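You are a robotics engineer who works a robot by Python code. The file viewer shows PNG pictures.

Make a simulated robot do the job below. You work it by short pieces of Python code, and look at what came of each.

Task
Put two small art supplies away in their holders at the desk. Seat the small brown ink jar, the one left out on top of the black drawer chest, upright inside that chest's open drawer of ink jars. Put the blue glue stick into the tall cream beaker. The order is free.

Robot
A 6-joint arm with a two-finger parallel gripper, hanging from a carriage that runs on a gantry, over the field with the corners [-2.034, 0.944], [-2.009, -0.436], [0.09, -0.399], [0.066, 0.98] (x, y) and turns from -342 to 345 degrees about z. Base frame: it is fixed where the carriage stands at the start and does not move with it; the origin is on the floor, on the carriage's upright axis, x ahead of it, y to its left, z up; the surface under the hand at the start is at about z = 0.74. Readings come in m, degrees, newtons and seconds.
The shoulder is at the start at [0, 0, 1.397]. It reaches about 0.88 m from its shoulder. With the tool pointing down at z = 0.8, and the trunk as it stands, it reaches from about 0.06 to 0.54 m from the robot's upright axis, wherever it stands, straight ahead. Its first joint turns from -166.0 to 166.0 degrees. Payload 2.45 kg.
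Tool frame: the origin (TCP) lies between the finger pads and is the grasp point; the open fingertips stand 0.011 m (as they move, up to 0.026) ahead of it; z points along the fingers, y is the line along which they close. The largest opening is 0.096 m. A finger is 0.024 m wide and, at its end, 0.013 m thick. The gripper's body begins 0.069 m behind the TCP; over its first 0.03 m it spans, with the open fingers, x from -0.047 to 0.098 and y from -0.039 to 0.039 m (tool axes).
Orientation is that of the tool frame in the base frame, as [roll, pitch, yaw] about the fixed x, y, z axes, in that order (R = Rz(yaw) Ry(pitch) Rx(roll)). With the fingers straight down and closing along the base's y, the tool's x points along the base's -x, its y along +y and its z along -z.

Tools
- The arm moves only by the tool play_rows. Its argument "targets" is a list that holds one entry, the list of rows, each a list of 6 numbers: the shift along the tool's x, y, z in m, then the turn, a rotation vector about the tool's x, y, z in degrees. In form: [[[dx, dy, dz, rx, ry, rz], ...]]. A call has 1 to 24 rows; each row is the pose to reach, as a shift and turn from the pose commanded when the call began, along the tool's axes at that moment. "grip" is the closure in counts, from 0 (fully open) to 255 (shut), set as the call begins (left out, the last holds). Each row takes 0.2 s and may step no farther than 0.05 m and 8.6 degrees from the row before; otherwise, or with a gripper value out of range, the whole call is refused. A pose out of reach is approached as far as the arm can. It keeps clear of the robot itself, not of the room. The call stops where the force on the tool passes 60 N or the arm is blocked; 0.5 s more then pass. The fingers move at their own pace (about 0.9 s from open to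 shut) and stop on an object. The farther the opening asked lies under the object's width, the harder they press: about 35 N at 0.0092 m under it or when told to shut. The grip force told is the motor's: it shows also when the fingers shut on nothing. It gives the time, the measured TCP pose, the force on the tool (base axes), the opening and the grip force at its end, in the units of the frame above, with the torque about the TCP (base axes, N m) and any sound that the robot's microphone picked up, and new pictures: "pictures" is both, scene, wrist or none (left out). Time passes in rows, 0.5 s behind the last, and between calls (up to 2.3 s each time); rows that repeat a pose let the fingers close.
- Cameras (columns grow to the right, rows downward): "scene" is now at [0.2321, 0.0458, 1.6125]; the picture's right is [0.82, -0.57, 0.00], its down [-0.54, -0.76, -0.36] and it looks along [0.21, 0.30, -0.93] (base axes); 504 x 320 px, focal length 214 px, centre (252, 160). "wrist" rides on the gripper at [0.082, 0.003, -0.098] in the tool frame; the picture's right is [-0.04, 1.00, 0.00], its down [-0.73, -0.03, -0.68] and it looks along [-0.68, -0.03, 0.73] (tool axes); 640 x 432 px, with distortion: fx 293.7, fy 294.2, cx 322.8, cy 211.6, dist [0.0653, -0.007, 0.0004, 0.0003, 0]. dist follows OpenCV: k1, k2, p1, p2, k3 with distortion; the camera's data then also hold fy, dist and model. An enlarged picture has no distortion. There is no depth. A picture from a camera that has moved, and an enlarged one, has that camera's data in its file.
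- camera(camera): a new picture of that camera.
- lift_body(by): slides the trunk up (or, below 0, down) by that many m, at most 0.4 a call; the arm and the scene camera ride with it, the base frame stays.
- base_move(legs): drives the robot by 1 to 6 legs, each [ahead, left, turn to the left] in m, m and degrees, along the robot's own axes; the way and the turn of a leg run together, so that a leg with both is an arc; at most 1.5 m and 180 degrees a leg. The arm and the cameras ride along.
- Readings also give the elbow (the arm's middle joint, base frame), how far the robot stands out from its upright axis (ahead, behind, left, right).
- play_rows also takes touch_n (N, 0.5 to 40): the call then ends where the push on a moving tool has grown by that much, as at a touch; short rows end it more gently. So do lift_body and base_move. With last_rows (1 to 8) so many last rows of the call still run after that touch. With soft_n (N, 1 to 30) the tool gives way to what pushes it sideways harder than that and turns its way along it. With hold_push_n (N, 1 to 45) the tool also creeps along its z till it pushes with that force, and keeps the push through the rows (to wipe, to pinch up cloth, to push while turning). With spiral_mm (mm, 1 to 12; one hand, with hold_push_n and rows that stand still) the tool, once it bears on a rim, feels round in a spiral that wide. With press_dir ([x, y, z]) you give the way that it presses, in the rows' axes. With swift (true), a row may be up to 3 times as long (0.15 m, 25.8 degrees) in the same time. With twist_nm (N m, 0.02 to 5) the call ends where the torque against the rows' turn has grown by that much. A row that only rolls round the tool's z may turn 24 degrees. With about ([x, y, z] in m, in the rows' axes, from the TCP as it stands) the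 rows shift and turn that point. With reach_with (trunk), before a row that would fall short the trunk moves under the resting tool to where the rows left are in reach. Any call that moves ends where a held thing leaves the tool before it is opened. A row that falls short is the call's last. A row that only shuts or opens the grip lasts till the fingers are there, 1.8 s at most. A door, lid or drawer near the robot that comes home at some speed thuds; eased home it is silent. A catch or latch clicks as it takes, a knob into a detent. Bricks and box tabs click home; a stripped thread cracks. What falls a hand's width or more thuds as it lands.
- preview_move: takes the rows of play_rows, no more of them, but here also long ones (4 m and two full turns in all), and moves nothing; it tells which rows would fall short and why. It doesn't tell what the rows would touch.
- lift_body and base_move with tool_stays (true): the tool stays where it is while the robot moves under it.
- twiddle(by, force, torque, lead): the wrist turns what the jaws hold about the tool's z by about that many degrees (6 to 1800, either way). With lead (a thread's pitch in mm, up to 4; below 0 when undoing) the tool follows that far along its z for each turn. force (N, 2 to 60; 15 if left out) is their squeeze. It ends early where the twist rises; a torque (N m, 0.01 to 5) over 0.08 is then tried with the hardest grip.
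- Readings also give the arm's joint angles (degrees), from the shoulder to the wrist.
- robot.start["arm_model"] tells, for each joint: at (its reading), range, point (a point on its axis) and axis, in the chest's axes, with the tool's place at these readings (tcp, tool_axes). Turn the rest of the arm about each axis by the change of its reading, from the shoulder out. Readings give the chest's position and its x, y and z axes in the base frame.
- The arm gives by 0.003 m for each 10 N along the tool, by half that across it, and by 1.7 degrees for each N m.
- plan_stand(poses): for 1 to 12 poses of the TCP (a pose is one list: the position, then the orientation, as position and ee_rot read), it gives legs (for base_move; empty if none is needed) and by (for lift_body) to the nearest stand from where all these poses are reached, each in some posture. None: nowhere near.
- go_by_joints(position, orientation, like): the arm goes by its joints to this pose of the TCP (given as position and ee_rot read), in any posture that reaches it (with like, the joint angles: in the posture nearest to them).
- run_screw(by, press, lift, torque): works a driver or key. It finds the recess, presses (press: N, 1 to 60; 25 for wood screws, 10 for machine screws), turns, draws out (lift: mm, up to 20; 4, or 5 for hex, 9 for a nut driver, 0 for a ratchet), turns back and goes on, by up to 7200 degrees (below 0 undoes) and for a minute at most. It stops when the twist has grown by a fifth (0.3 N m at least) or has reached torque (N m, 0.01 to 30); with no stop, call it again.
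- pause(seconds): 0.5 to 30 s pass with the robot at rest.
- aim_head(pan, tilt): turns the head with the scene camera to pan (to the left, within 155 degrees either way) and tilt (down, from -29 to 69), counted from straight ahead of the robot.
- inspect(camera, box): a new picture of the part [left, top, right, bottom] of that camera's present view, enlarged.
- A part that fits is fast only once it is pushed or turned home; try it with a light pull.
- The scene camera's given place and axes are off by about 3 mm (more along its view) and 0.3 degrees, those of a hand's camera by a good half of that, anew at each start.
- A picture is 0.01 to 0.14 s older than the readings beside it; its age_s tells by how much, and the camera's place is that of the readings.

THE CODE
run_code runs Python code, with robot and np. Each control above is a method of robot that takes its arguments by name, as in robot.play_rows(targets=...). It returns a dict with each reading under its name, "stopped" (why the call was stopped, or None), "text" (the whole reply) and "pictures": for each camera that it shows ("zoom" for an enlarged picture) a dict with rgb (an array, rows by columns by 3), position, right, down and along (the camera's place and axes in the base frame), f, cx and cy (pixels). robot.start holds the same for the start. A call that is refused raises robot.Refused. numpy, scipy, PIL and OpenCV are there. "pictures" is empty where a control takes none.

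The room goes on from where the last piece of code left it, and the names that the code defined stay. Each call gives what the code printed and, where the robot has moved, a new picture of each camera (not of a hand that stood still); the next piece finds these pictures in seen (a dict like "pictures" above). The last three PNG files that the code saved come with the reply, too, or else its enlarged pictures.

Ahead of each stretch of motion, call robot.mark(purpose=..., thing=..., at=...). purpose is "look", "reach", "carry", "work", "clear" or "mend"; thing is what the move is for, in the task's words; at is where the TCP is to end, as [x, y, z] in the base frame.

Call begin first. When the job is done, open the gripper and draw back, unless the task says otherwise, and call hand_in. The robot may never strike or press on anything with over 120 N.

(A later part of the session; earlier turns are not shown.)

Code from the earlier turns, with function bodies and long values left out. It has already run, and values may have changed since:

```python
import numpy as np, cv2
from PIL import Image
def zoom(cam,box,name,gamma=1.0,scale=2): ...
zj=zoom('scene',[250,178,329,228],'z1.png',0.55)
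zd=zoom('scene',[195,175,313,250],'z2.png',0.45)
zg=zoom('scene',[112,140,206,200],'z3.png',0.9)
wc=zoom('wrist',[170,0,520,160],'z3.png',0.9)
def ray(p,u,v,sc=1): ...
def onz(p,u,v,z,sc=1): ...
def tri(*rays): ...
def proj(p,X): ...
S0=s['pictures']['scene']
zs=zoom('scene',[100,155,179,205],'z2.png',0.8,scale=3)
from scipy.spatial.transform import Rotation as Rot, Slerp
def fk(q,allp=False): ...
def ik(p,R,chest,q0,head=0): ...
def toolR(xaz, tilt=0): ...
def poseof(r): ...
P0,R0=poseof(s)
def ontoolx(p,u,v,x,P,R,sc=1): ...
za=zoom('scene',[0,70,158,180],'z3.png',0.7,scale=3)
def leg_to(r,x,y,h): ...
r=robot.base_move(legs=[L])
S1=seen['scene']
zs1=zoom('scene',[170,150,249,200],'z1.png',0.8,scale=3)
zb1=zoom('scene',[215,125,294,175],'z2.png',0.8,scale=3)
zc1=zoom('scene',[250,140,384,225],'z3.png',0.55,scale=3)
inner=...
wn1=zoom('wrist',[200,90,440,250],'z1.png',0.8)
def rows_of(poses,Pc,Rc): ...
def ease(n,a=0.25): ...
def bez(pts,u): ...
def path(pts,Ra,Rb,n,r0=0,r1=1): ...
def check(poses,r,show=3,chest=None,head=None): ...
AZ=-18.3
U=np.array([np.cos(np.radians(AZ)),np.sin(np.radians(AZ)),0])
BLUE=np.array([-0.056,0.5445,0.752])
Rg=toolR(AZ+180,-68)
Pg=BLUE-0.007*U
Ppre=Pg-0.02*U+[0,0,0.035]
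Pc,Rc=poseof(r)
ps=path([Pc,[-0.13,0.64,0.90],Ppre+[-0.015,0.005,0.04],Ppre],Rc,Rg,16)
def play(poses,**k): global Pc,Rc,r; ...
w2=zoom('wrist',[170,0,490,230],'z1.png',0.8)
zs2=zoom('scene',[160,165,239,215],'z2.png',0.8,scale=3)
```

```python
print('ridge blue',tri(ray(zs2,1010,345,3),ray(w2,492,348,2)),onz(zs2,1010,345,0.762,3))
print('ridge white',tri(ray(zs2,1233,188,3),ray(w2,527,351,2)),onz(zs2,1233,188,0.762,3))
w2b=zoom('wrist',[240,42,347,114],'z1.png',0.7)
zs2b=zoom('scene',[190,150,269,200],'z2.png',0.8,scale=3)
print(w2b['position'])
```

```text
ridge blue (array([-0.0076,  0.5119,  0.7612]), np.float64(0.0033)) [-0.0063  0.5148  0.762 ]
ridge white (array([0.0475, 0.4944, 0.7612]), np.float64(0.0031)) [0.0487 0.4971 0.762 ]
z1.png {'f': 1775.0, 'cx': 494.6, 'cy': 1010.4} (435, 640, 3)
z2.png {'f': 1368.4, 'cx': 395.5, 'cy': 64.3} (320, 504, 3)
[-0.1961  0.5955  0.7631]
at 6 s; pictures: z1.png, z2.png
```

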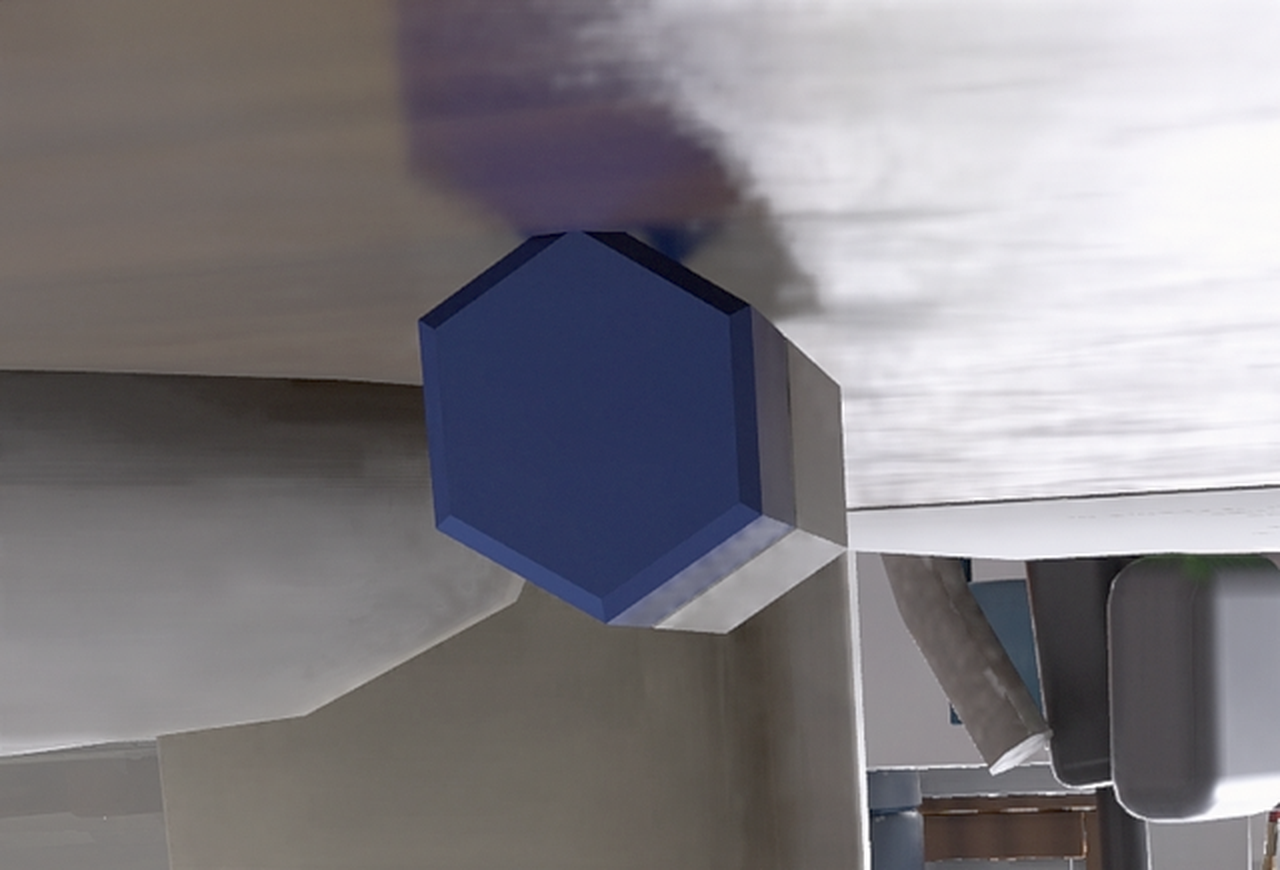

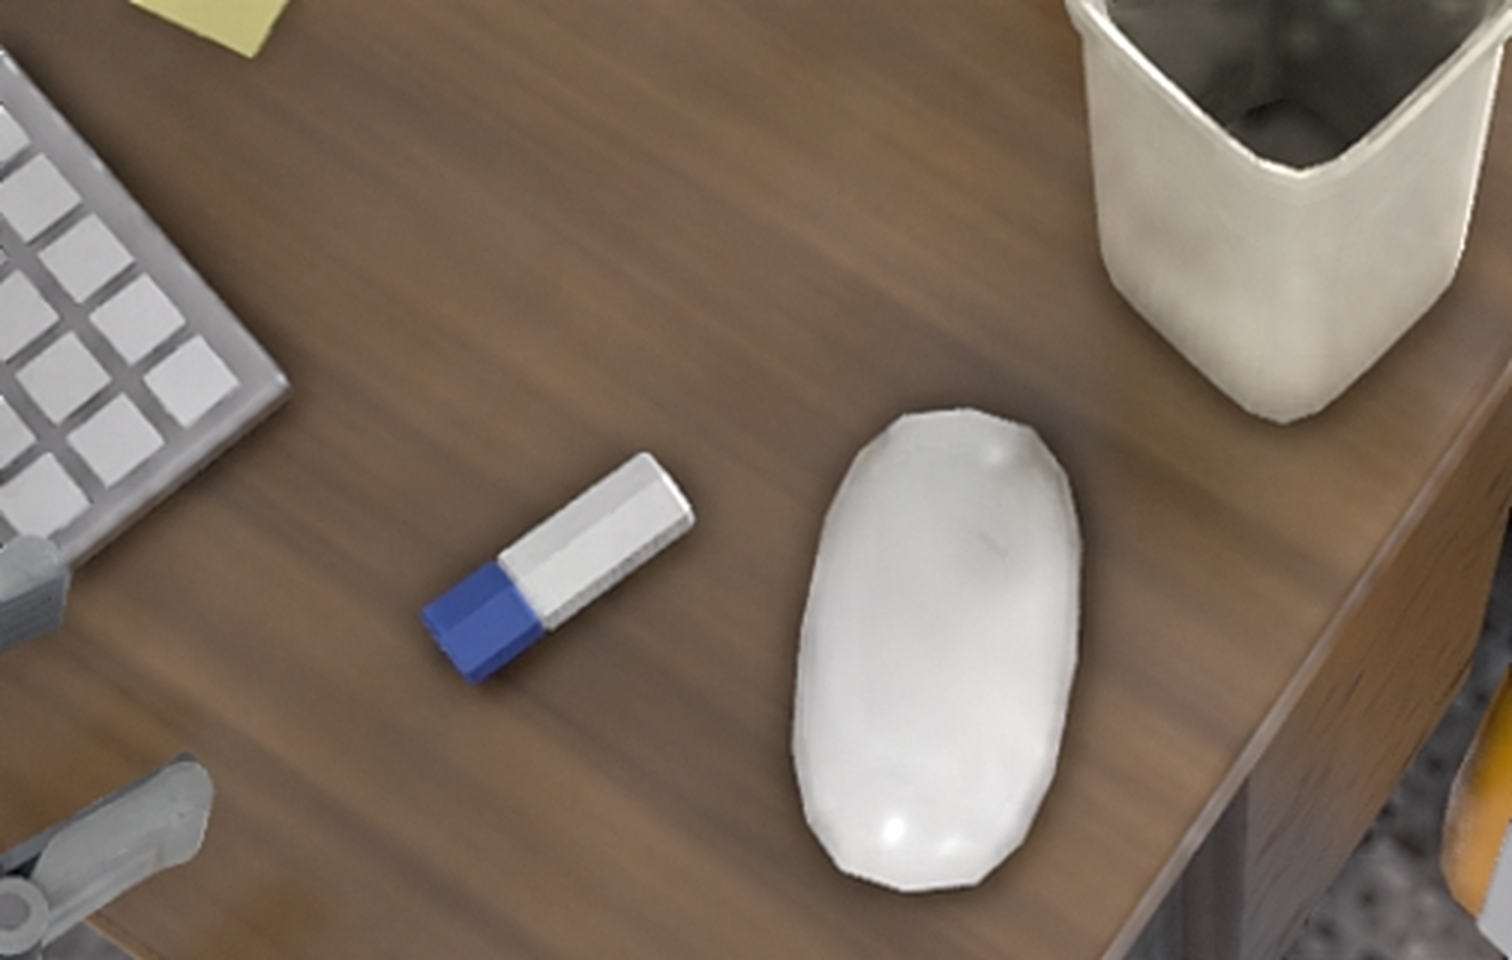

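```python
def camcorners(P,R,hw=0.021,hh=0.021,dep=0.023):
    c=np.array([0.082,0.003,-0.098]);rt=np.array([-0.04,1,0]);dn=np.array([-0.73,-0.03,-0.68]);al=np.array([-0.68,-0.03,0.73])
    return np.array([P+R@(c+a*hw*rt+b*hh*dn-d*dep*al) for d in (0,1) for a,b in((-1,-1),(1,-1),(1,1),(-1,1))])
def overlay(p,C,name,sc=3,gamma=0.6,crop=None,extra=None):
    im=(255*(p['rgb']/255.)**gamma).astype(np.uint8);im=cv2.resize(im,None,fx=sc,fy=sc,interpolation=cv2.INTER_CUBIC)
    if C is not None:
        uv=(proj(p,C)*sc).astype(int)
        for a,b in [(0,1),(1,2),(2,3),(3,0),(4,5),(5,6),(6,7),(7,4),(0,4),(1,5),(2,6),(3,7)]:
            cv2.line(im,tuple(map(int,uv[a])),tuple(map(int,uv[b])),(255,0,0) if a<4 and b<4 else (0,255,0),1)
    if extra is not None:
        for u in proj(p,extra)*sc: cv2.circle(im,(int(u[0]),int(u[1])),3,(255,0,255),-1)
    if crop: im=im[crop[1]:crop[3],crop[0]:crop[2]]
    Image.fromarray(im).save(name)
overlay(za,camcorners(P0,R0),'o1.png',sc=8,crop=(750,1400,1750,2200))
zh=robot.inspect(camera='scene',box=[135,175,214,225])['pictures']['zoom']
overlay(zh,camcorners(*poseof(r)),'o2.png')
# lateral place from the close wrist view, depth from the scene view
def onplane(p,u,v,n,x0,sc=1):
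    o,d=ray(p,u,v,sc);n=np.array(n,float);return o+d*((np.array(x0)-o)@n)/(d@n)
for n,uv in dict(centre=(591,414),bottom=(577,231),top=(608,622),l=(428,422),r=(757,410)).items(): print(n,onplane(w2b,*uv,U,[-0.0085,0.511,0],2))
print('white ridge',onplane(w2b,724,633,U,[0.047,0.494,0],2))
print('edge by wrist',onz(w2,200,80,0.7385,2),onz(w2,600,22,0.7385,2))
print('edge by scene',onz(zs2,900,800,0.738,3),onz(zs2,520,520,0.738,3))
Pm,Rm=poseof(r)
print('tips scene',ontoolx(zs2,640,282,-.012,Pm,Rm,3),ontoolx(zs2,760,467,-.012,Pm,Rm,3))
print('tips wrist',ontoolx(w2,408,548,.012,Pm,Rm,2),ontoolx(w2,786,536,.012,Pm,Rm,2),ontoolx(w2,437,706,-.012,Pm,Rm,2))
```

```text
centre [-0.0092  0.5088  0.75  ]
bottom [-0.0092  0.5087  0.7413]
top [-0.0092  0.509   0.7602]
l [-0.0119  0.5006  0.7501]
r [-0.0065  0.5171  0.7501]
white ridge [0.0463 0.492  0.7604]
edge by wrist [-0.0971  0.5232  0.7385] [-0.0979  0.5612  0.7385]
edge by scene [-0.0941  0.4794  0.738 ] [-0.0945  0.5847  0.738 ]
tips scene [-0.012   0.031   0.0272] [-0.012  -0.0168  0.0264]
tips wrist [ 0.012  -0.0223  0.0199] [0.012  0.0221 0.0196] [-0.012  -0.0223  0.0204]
at 6 s; pictures: o1.png, o2.png
```

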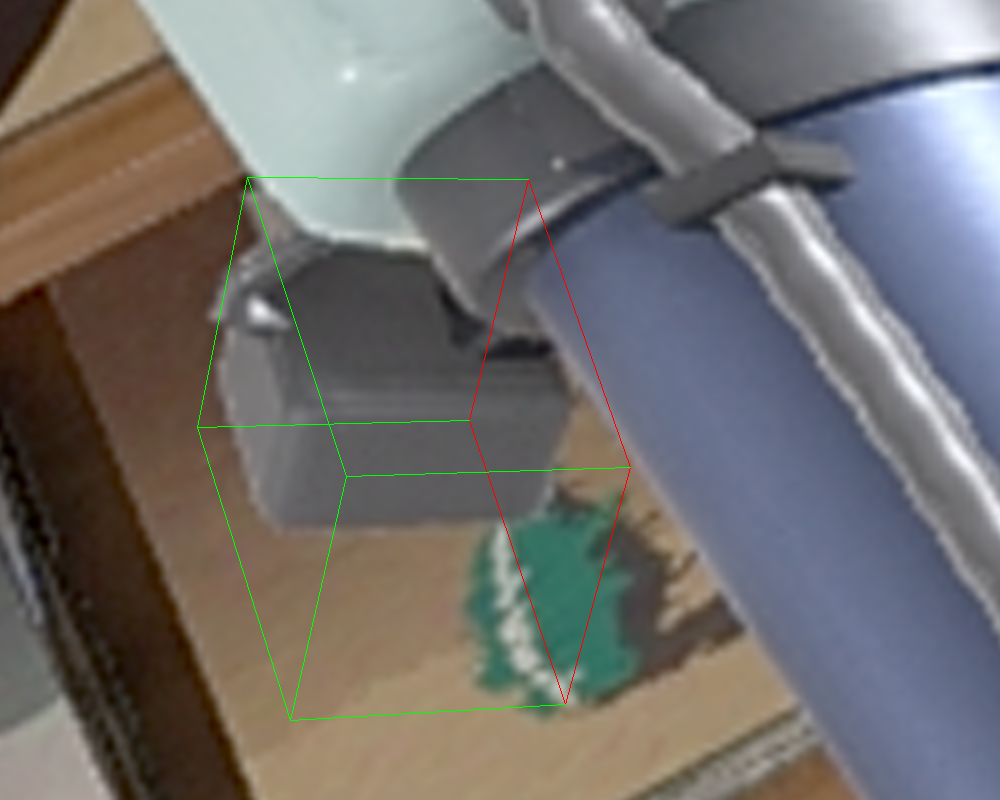

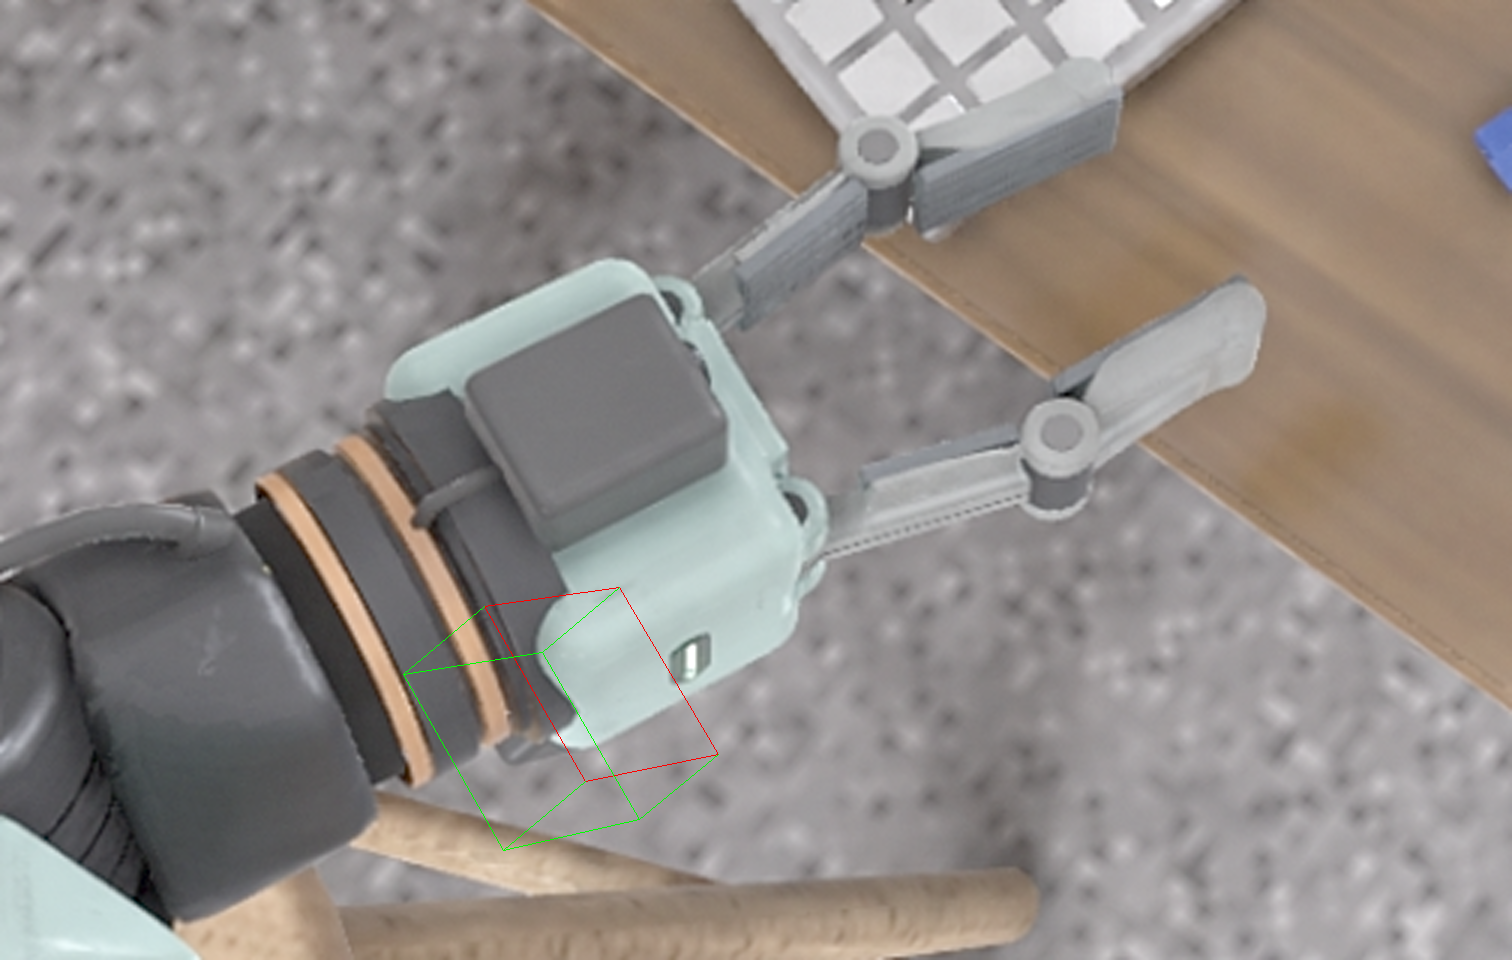

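```python
AZ=-17.5;U=np.array([np.cos(np.radians(AZ)),np.sin(np.radians(AZ)),0])
BLUE=np.array([-0.0115,0.5095,0.75])
Rg=toolR(AZ+180,-68);Pg=BLUE-0.0045*U;Pg[2]=0.7655
print(camcorners(Pg,Rg)[:4])
ps=path([Pc,Pg-0.025*U+[0,0,0.022],Pg],Pc,Rg,7) if False else path([Pc,Pg-0.025*U+[0,0,0.022],Pg],Rc,Rg,7)
check(ps,r)
robot.mark(purpose='reach',thing='blue glue stick',at=Pg.tolist())
play(ps)
zs3=zoom('scene',[170,160,249,210],'z2.png',0.8,scale=3)
```

```text
[[-0.1301  0.5287  0.7058]
 [-0.1169  0.5686  0.7074]
 [-0.1316  0.5719  0.7465]
 [-0.1448  0.532   0.745 ]]
0 [-0.077  0.549  0.8  ] [-99.   6.   0.  58. -67. -86. 116.] err 0.0 margin 28.6 elb [-0.32  0.36  1.05] wr [-0.27  0.61  0.88]
3 [-0.038  0.521  0.782] [-91.   5.   0.  56. -71. -78. 117.] err 0.0 margin 36.9 elb [-0.32  0.35  1.05] wr [-0.23  0.58  0.86]
6 [-0.016  0.511  0.766] [-86.   7.   0.  49. -75. -73. 121.] err 0.0 margin 42.2 elb [-0.31  0.36  1.05] wr [-0.21  0.57  0.85]
clock: 8.0
position: [-0.0161, 0.5108, 0.7661]
ee_rot: [-179.6, 68.1, 162.7]
wrist_force: [-0.4, 0.0, 0.0]
torque: [0.03, 0.02, -0.02]
width: 0.0446
gripper_force: 0.0
joint angles: [-86.5, 7.4, 0.0, 48.0, -74.7, -73.1, 121.0]
elbow: [-0.3065, 0.363, 1.0504]
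joints allow a turn about the tool's z of: [50.0, -290.0]
trunk travel left (down, up): [-0.591, 0.011]
robot x, y, heading: [-0.3404, 0.2898, -20.1]
stands out: [0.331, 0.094, 0.365, 0.094]
chest position: [-0.3374, 0.289, 1.3961]
chest axes: [[0.9393, -0.3432, 0.0], [0.3432, 0.9393, 0.0], [0.0, 0.0, 1.0]]
head pan, tilt: [54.9, 68.8]
cmd [-0.0158  0.5109  0.7655] rot err [-0.1726 -0.0507 -0.171 ]
z2.png {'f': 1368.4, 'cx': 523.1, 'cy': 0.5} (320, 504, 3)
at 8 s; pictures: scene, wrist, z2.png
```

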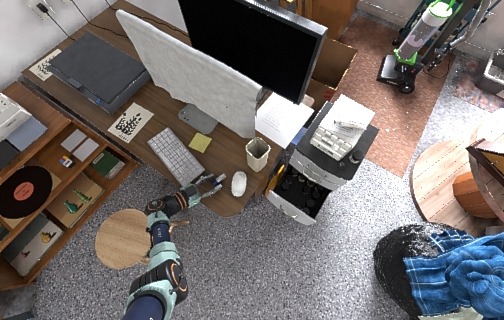

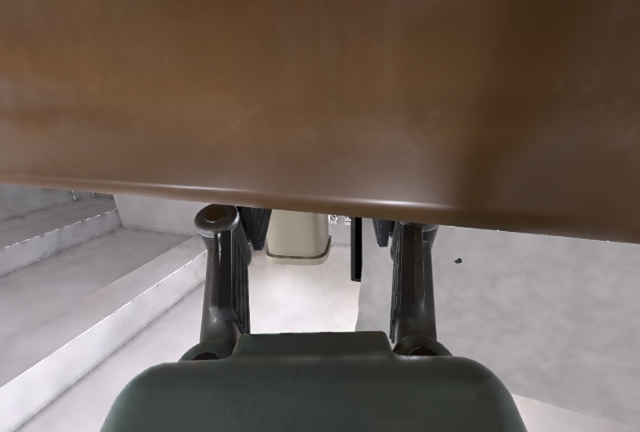

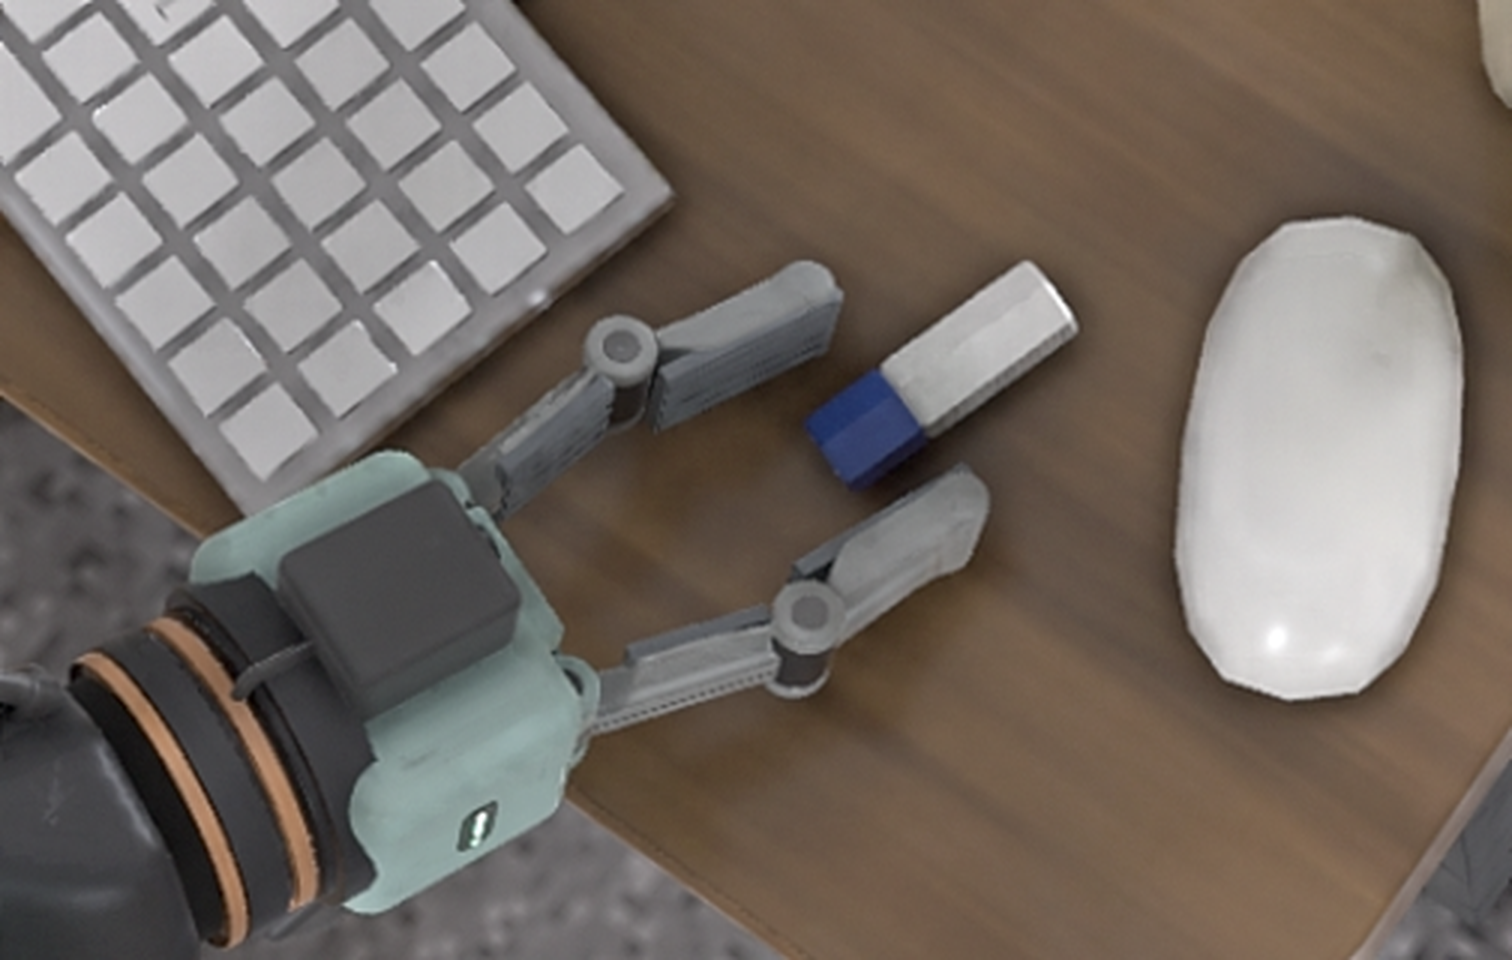

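```python
play([(Pc,Rc)],grip=226)
zs3=zoom('scene',[170,160,249,210],'z2.png',0.8,scale=3)
zb3=zoom('scene',[215,125,294,175],'z3.png',0.8,scale=3)
```

```text
clock: 8.7
position: [-0.0161, 0.5109, 0.7661]
ee_rot: [-179.6, 68.1, 162.7]
wrist_force: [-1.3, 0.2, -0.1]
mean force: [-0.29, 0.04, 0.01]
torque: [0.01, -0.03, 0.01]
width: 0.0198
gripper_force: 28.4
joint angles: [-86.5, 7.4, 0.0, 48.1, -74.7, -73.1, 121.0]
elbow: [-0.3065, 0.363, 1.0504]
joints allow a turn about the tool's z of: [50.0, -290.0]
trunk travel left (down, up): [-0.591, 0.011]
robot x, y, heading: [-0.3404, 0.2898, -20.1]
stands out: [0.331, 0.094, 0.365, 0.094]
chest position: [-0.3374, 0.2891, 1.3961]
chest axes: [[0.9393, -0.3432, 0.0], [0.3432, 0.9393, 0.0], [0.0, 0.0, 1.0]]
head pan, tilt: [54.9, 68.8]
cmd [-0.0158  0.5109  0.7655] rot err [-0.1726 -0.0507 -0.171 ]
z2.png {'f': 1368.4, 'cx': 523.1, 'cy': 0.5} (320, 504, 3)
z3.png {'f': 1368.4, 'cx': 236.1, 'cy': 223.8} (320, 504, 3)
at 9 s; pictures: scene, wrist, z2.png, z3.png
```

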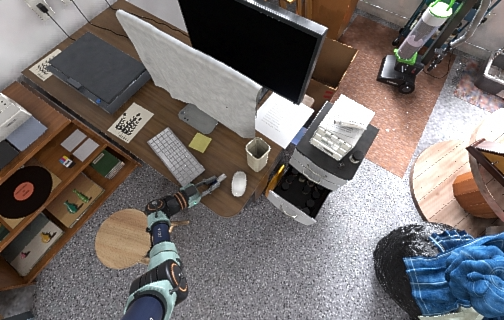

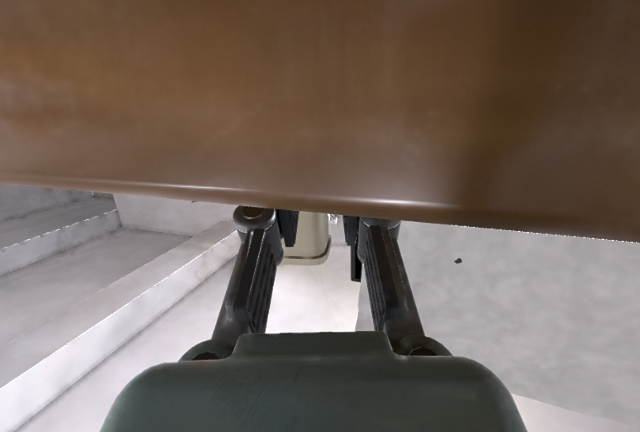

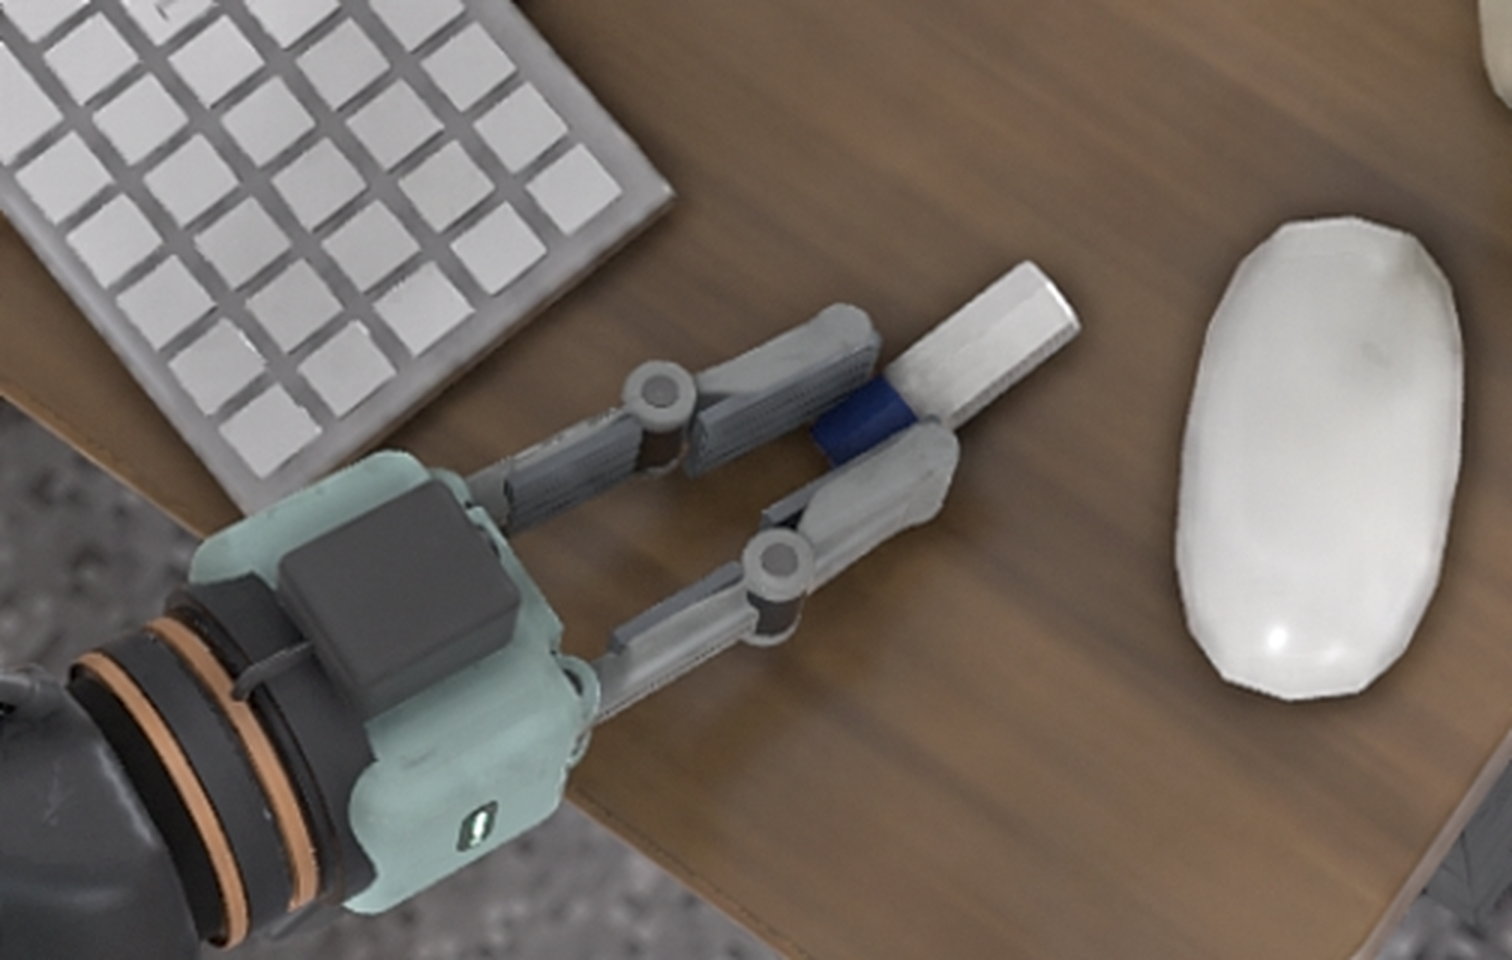

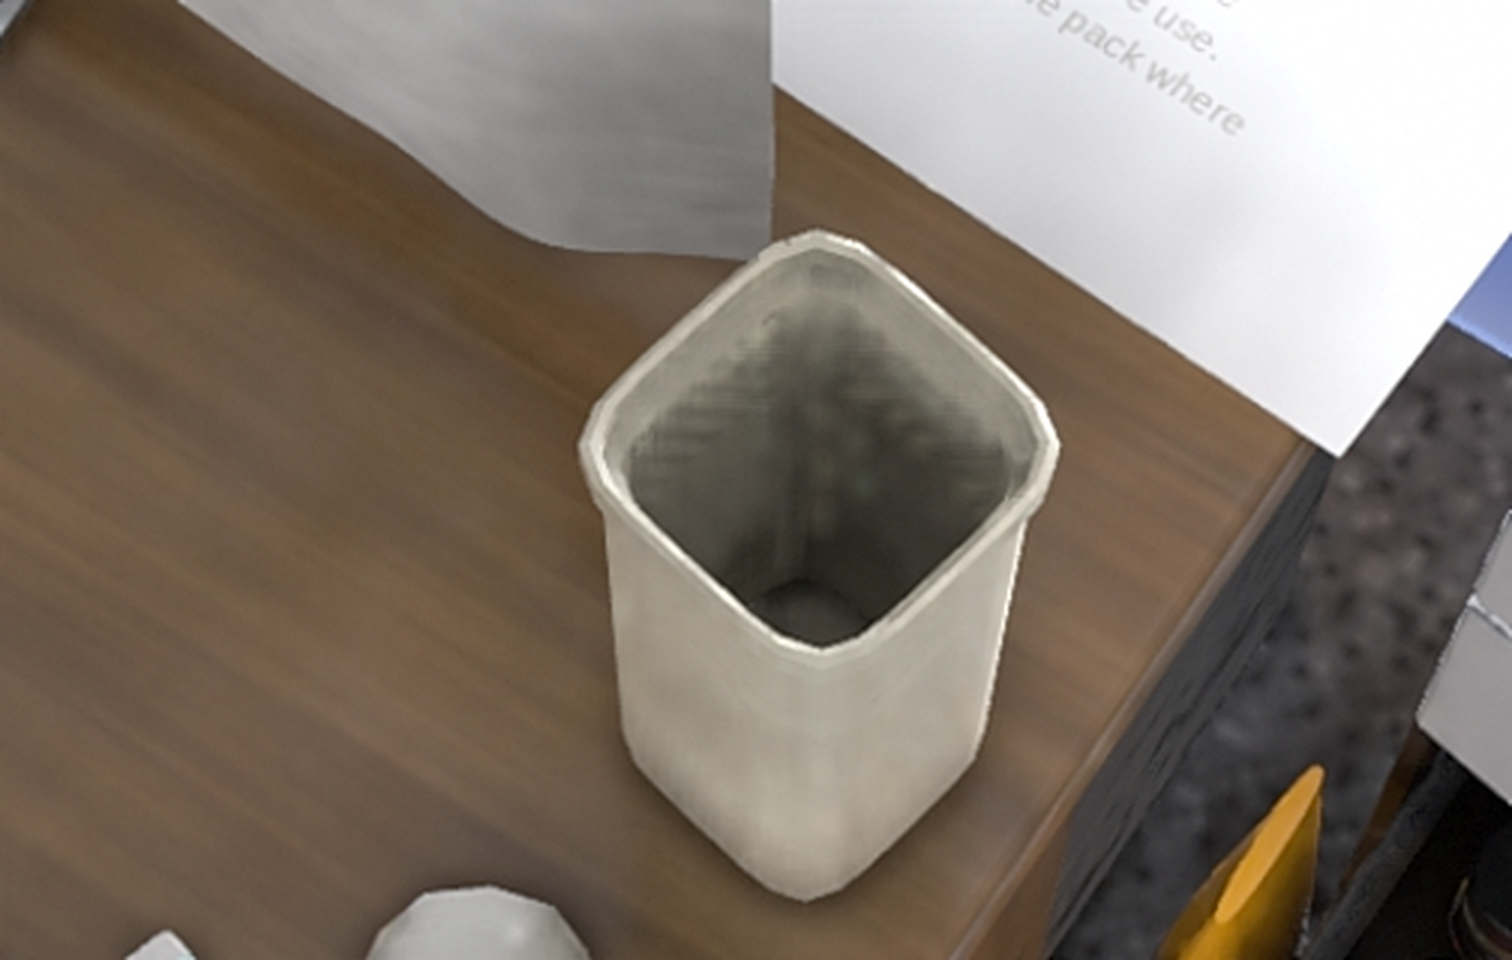

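```python
tipT=Rg.T@(BLUE+0.059*U-Pg)
BK=np.array([0.170,0.414,0.901]);Rb=toolR(169,0);Pb=np.array([BK[0]-0.002,BK[1],0.983])
ps=path([Pc,Pc+[-0.005,0,0.17],Pb+[-0.07,0.03,0.035],Pb],Rc,Rb,18,0.06,0.97)
check(ps,r)
ok=True
for p,R in ps:
    t=p+R@tipT;C=camcorners(p,R)
    d=np.hypot(max(np.linalg.norm(t[:2]-BK[:2])-0.045,0),max(t[2]-0.903,0));dc=np.hypot(np.maximum(-0.102-C[:,0],0),np.maximum(C[:,2]-0.755,0)).min()
    ok&=d>0.012 and dc>0.012
pv=robot.preview_move(targets=[rows_of(ps,Pc,Rc)])['text'];print(ok,pv)
if ok and 'every row' in pv:
    robot.mark(purpose='carry',thing='blue glue stick',at=[0.168,0.414,0.89])
    play(ps)
    w4=zoom('wrist',[220,60,420,200],'z1.png',0.8)
    zb4=zoom('scene',[215,125,294,175],'z3.png',0.8,scale=3)
```

```text
0 [-0.016  0.511  0.77 ] [-86.   6.   0.  51. -74. -73. 119.] err 0.0 margin 41.8 elb [-0.31  0.36  1.05] wr [-0.21  0.57  0.85]
3 [-0.012  0.508  0.828] [-84.  -2.   0.  78. -65. -75.  99.] err 0.0 margin 39.7 elb [-0.33  0.31  1.04] wr [-0.2   0.57  0.93]
6 [0.017 0.491 0.911] [-71.  -4.   0. 105. -42. -82.  65.] err 0.0 margin 33.0 elb [-0.33  0.3   1.04] wr [-0.14  0.54  1.06]
9 [0.065 0.464 0.966] [-55.   6.   0. 112. -22. -97.  41.] err 0.0 margin 17.6 elb [-0.28  0.33  1.05] wr [-0.04  0.49  1.16]
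12 [0.121 0.436 0.99 ] [ -41.   21.    0.  100.   -8. -111.   30.] err 0.0 margin 4.4 elb [-0.19  0.35  1.08] wr [0.07 0.45 1.21]
15 [0.161 0.417 0.986] [ -35.   33.    0.   81.   -0. -114.   25.] err 0.0 margin 1.2 elb [-0.12  0.34  1.12] wr [0.16 0.42 1.21]
17 [0.168 0.414 0.983] [ -34.   34.    0.   79.   -0. -113.   25.] err 0.0 margin 2.4 elb [-0.12  0.34  1.12] wr [0.17 0.41 1.2 ]
True every row is in reach
clock: 12.6
position: [0.1674, 0.4147, 0.9821]
ee_rot: [180.0, 0.1, 168.9]
wrist_force: [0.2, -0.1, 0.5]
torque: [-0.01, 0.02, 0.0]
width: 0.0198
gripper_force: 27.7
joint angles: [-34.2, 33.3, 0.0, 79.2, 0.0, -112.4, 25.1]
elbow: [-0.1177, 0.3441, 1.1237]
joints allow a turn about the tool's z of: [140.0, -190.0]
trunk travel left (down, up): [-0.591, 0.011]
robot x, y, heading: [-0.3404, 0.2898, -20.1]
stands out: [0.482, 0.096, 0.344, 0.096]
chest position: [-0.3374, 0.2891, 1.3961]
chest axes: [[0.9393, -0.3432, 0.0], [0.3432, 0.9393, 0.0], [0.0, 0.0, 1.0]]
head pan, tilt: [54.9, 68.8]
cmd [0.168 0.414 0.983] rot err [-0.0192 -0.0981 -0.1   ]
z1.png {'f': 929.2, 'cx': 328.7, 'cy': 471.4} (435, 640, 3)
z3.png {'f': 1368.4, 'cx': 236.1, 'cy': 223.8} (320, 504, 3)
at 13 s; pictures: scene, wrist, z1.png, z3.png
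```

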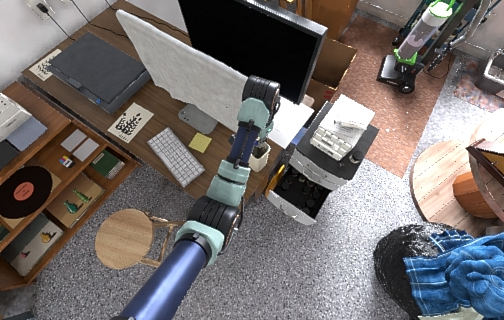

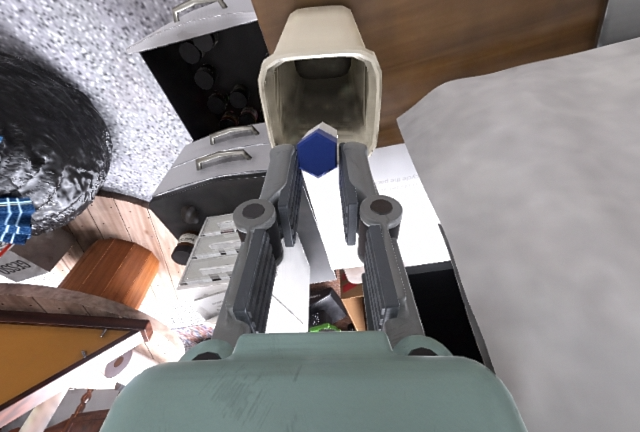

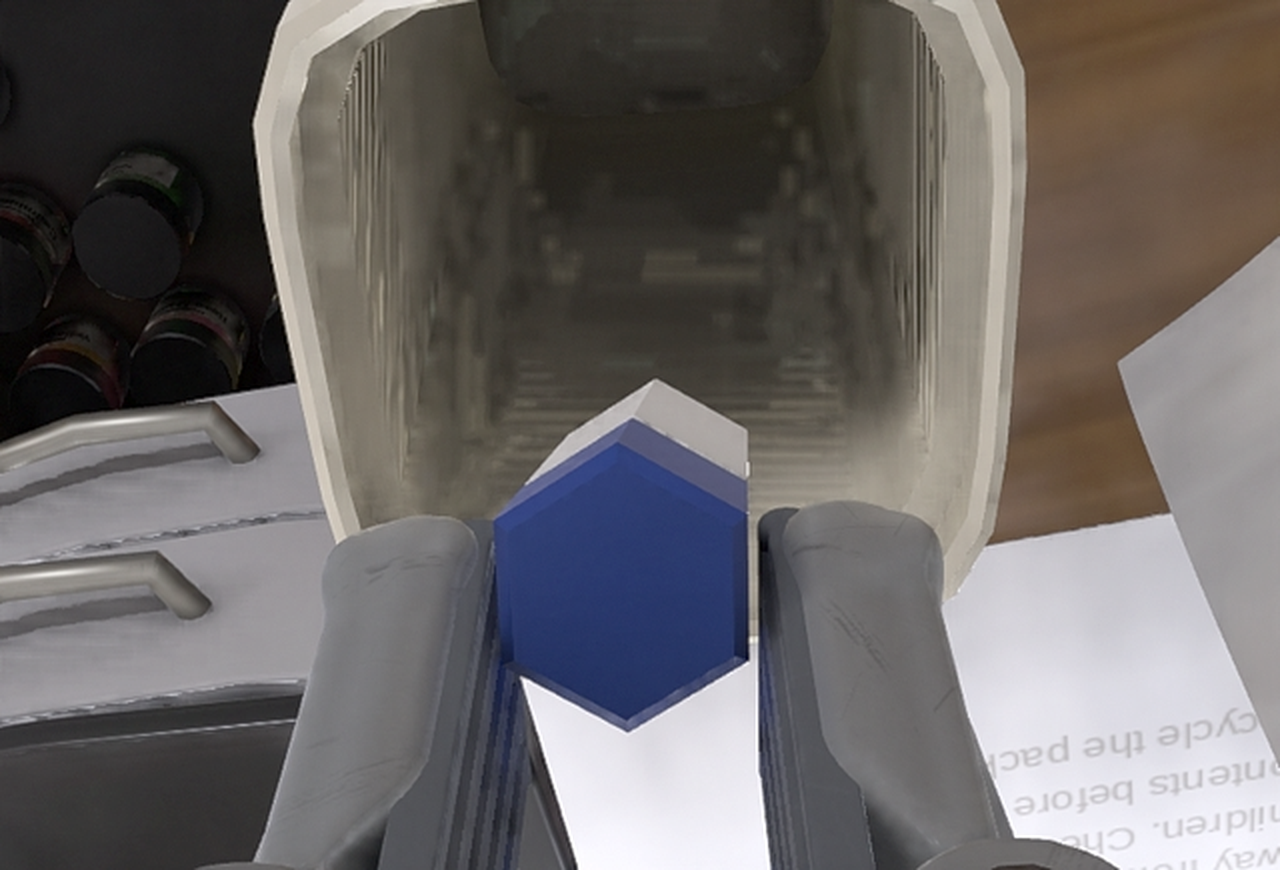

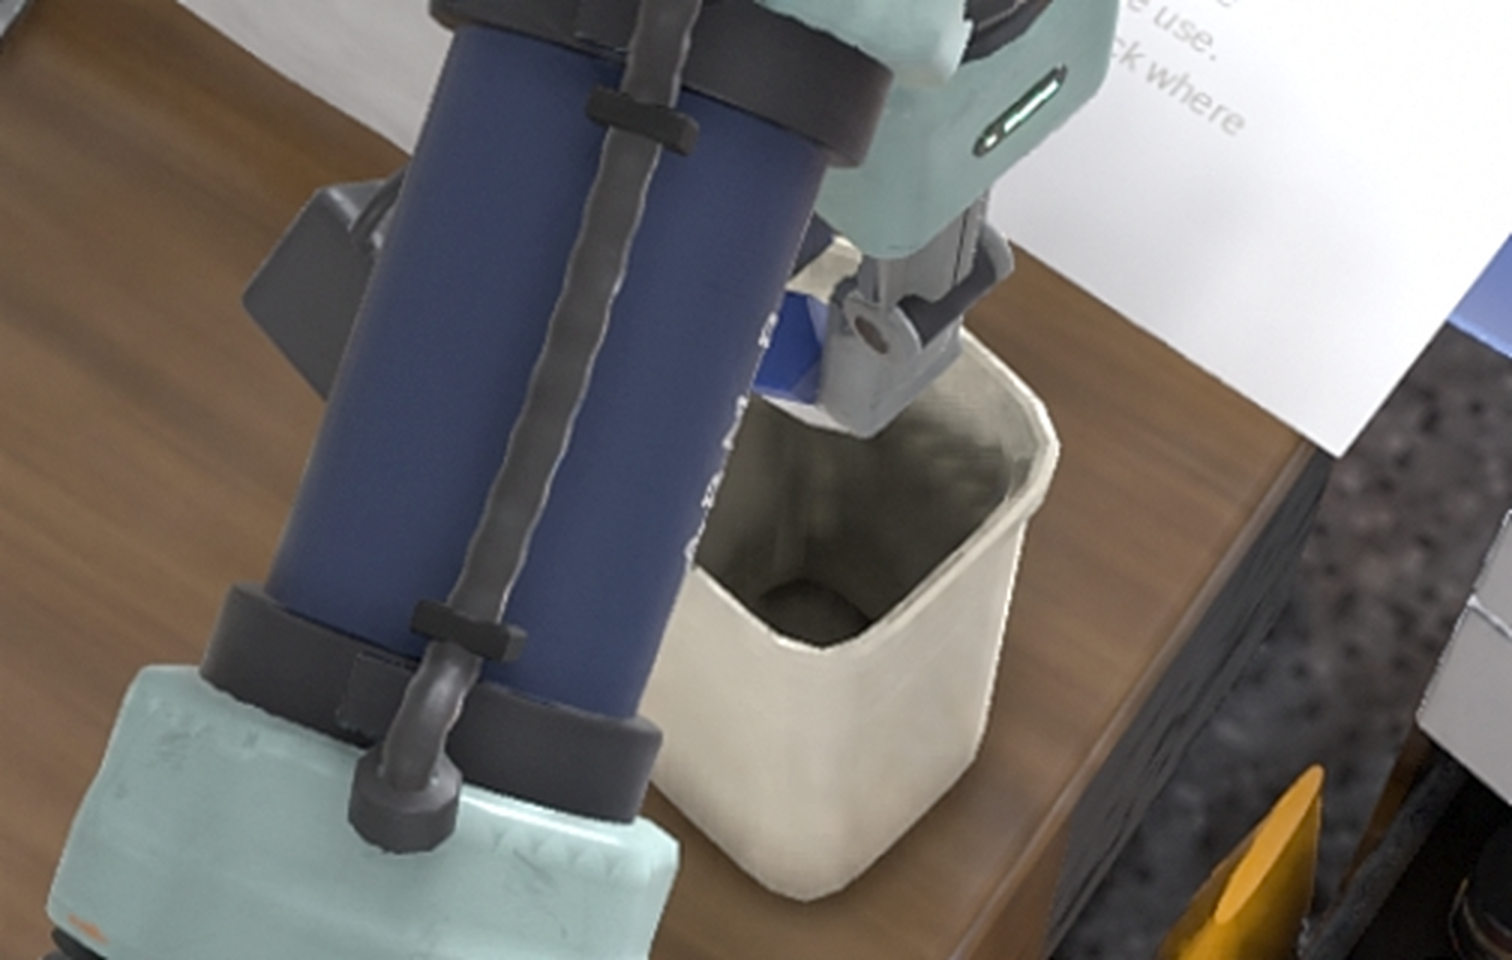

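```python
Pm,Rm=poseof(r)
T=lambda X:Rm.T@(X-Pm)
for n,uv,z in [('inner L',(276,130),.900),('inner L2',(318,380),.900),('inner L3',(358,525),.900),('inner R',(990,100),.900),('inner R2',(987,340),.900),('inner R3',(972,520),.900),('step L',(342,130),.888),('step L2',(398,440),.888),('step R',(944,100),.888),('step R2',(930,420),.888),('floor far',(660,112),.745)]:
    print(n,T(onz(w4,*uv,z,2)))
print('finger outer',ontoolx(w4,322,585,.012,Pm,Rm,2),ontoolx(w4,942,570,.012,Pm,Rm,2),ontoolx(w4,260,862,.012,Pm,Rm,2),ontoolx(w4,1012,840,.012,Pm,Rm,2))
W4=seen['wrist']
print('knuckle',ontoolx(W4,233,218,.015,Pm,Rm),ontoolx(W4,402.5,213,.015,Pm,Rm))
print('near rim',T(onz(W4,320,56,.9)),'far rim',T(onz(w4,753,637,.9,2)))
w4j=zoom('wrist',[130,160,290,310],'z1.png',0.6)
w4d=zoom('wrist',[125,0,300,180],'z2.png',0.5)
```

```text
inner L [ 0.0199 -0.0351  0.0821]
inner L2 [-0.0054 -0.0352  0.0821]
inner L3 [-0.0225 -0.0336  0.0821]
inner R [0.02   0.0323 0.0821]
inner R2 [-0.0038  0.034   0.0821]
inner R3 [-0.0246  0.034   0.0821]
step L [ 0.0155 -0.031   0.0941]
step L2 [-0.0188 -0.0299  0.0941]
step R [0.016  0.0296 0.0941]
step R2 [-0.0187  0.0303  0.0941]
floor far [-0.0327 -0.0004  0.2372]
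finger outer [ 0.012  -0.023   0.0139] [0.012  0.0205 0.0131] [ 0.012  -0.0227 -0.0162] [ 0.012   0.0213 -0.0163]
knuckle [ 0.015  -0.029  -0.0293] [ 0.015   0.0268 -0.0292]
near rim [ 0.0319 -0.      0.082 ] far rim [-0.0389  0.0099  0.0822]
z1.png {'f': 859.0, 'cx': 642.5, 'cy': 150.1} (435, 640, 3)
z2.png {'f': 732.9, 'cx': 587.9, 'cy': 512.0} (435, 640, 3)
at 13 s; pictures: z1.png, z2.png
```

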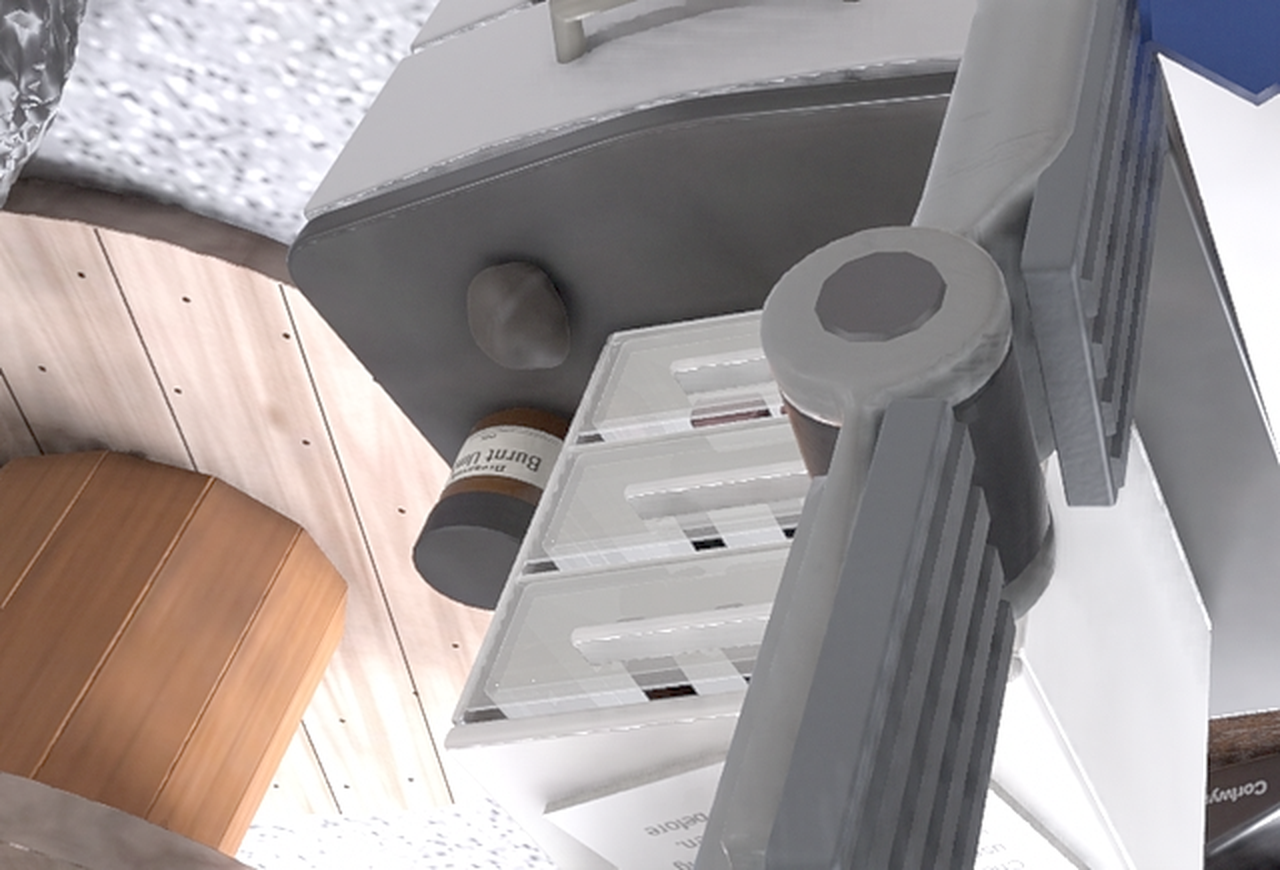

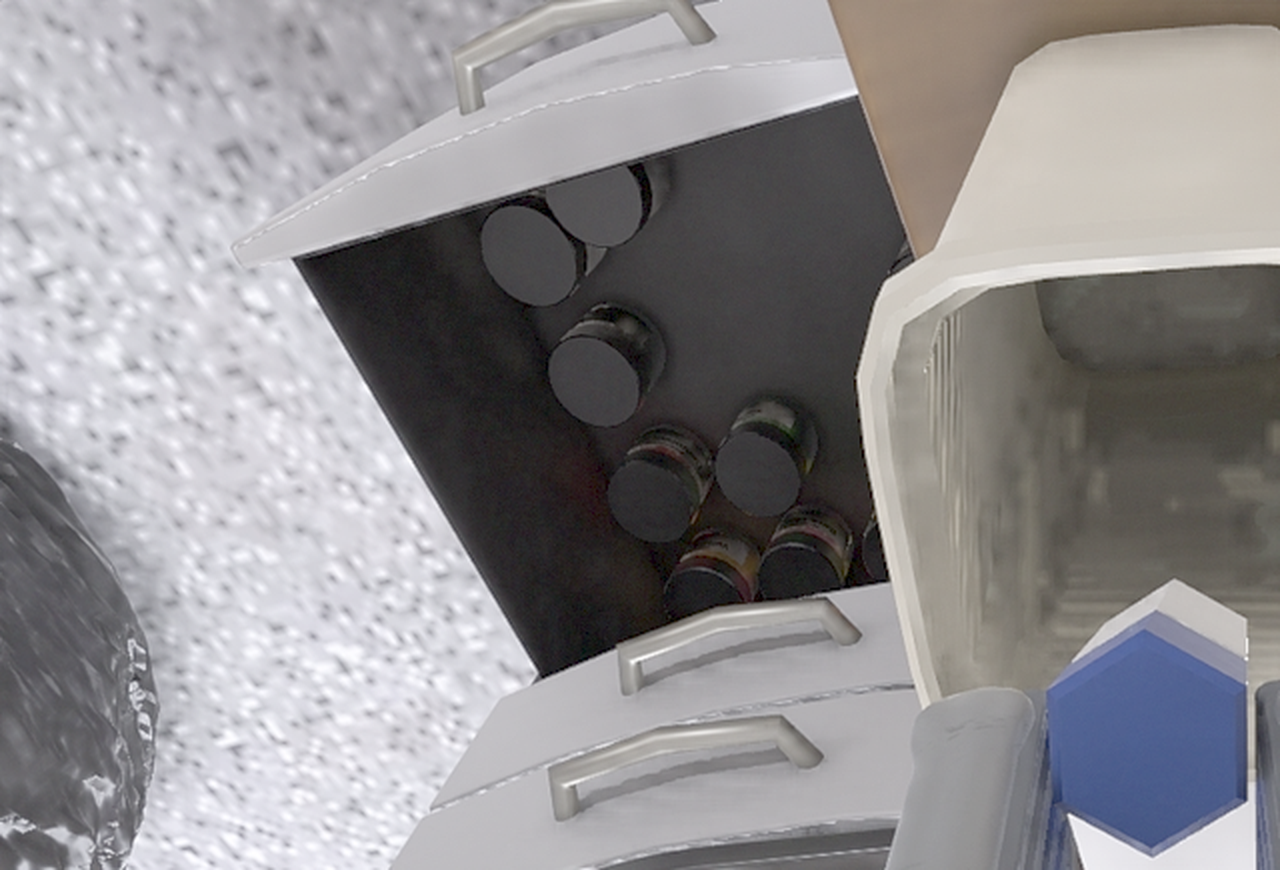

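```python
Pin=Pm+Rm@[-0.001,0.0005,0];Pin[2]=0.885
Rb=toolR(169.6,0)
ps=path([Pc,[Pin[0],Pin[1],0.94],Pin],Rc,Rb,8,0,0.5)
robot.mark(purpose='carry',thing='blue glue stick',at=Pin.tolist())
play(ps,touch_n=2.5)
zb5=zoom('scene',[215,125,294,175],'z3.png',0.8,scale=3)
```

```text
clock: 17.0
position: [0.1687, 0.4168, 0.8855]
ee_rot: [179.9, 0.0, 169.4]
wrist_force: [-0.6, 0.0, -0.5]
torque: [0.0, 0.0, 0.0]
width: 0.0198
gripper_force: 27.9
joint angles: [-34.3, 31.1, 0.0, 64.6, 0.0, -95.6, 24.7]
elbow: [-0.1295, 0.3442, 1.1116]
joints allow a turn about the tool's z of: [140.0, -190.0]
trunk travel left (down, up): [-0.591, 0.011]
robot x, y, heading: [-0.3404, 0.2898, -20.1]
stands out: [0.482, 0.096, 0.345, 0.096]
chest position: [-0.3374, 0.2891, 1.3961]
chest axes: [[0.9393, -0.3432, 0.0], [0.3432, 0.9393, 0.0], [0.0, 0.0, 1.0]]
head pan, tilt: [54.9, 68.8]
cmd [0.1685 0.415  0.885 ] rot err [ 0.0983 -0.0182 -0.2   ]
z3.png {'f': 1368.4, 'cx': 236.1, 'cy': 223.8} (320, 504, 3)
at 17 s; pictures: scene, wrist, z3.png
```

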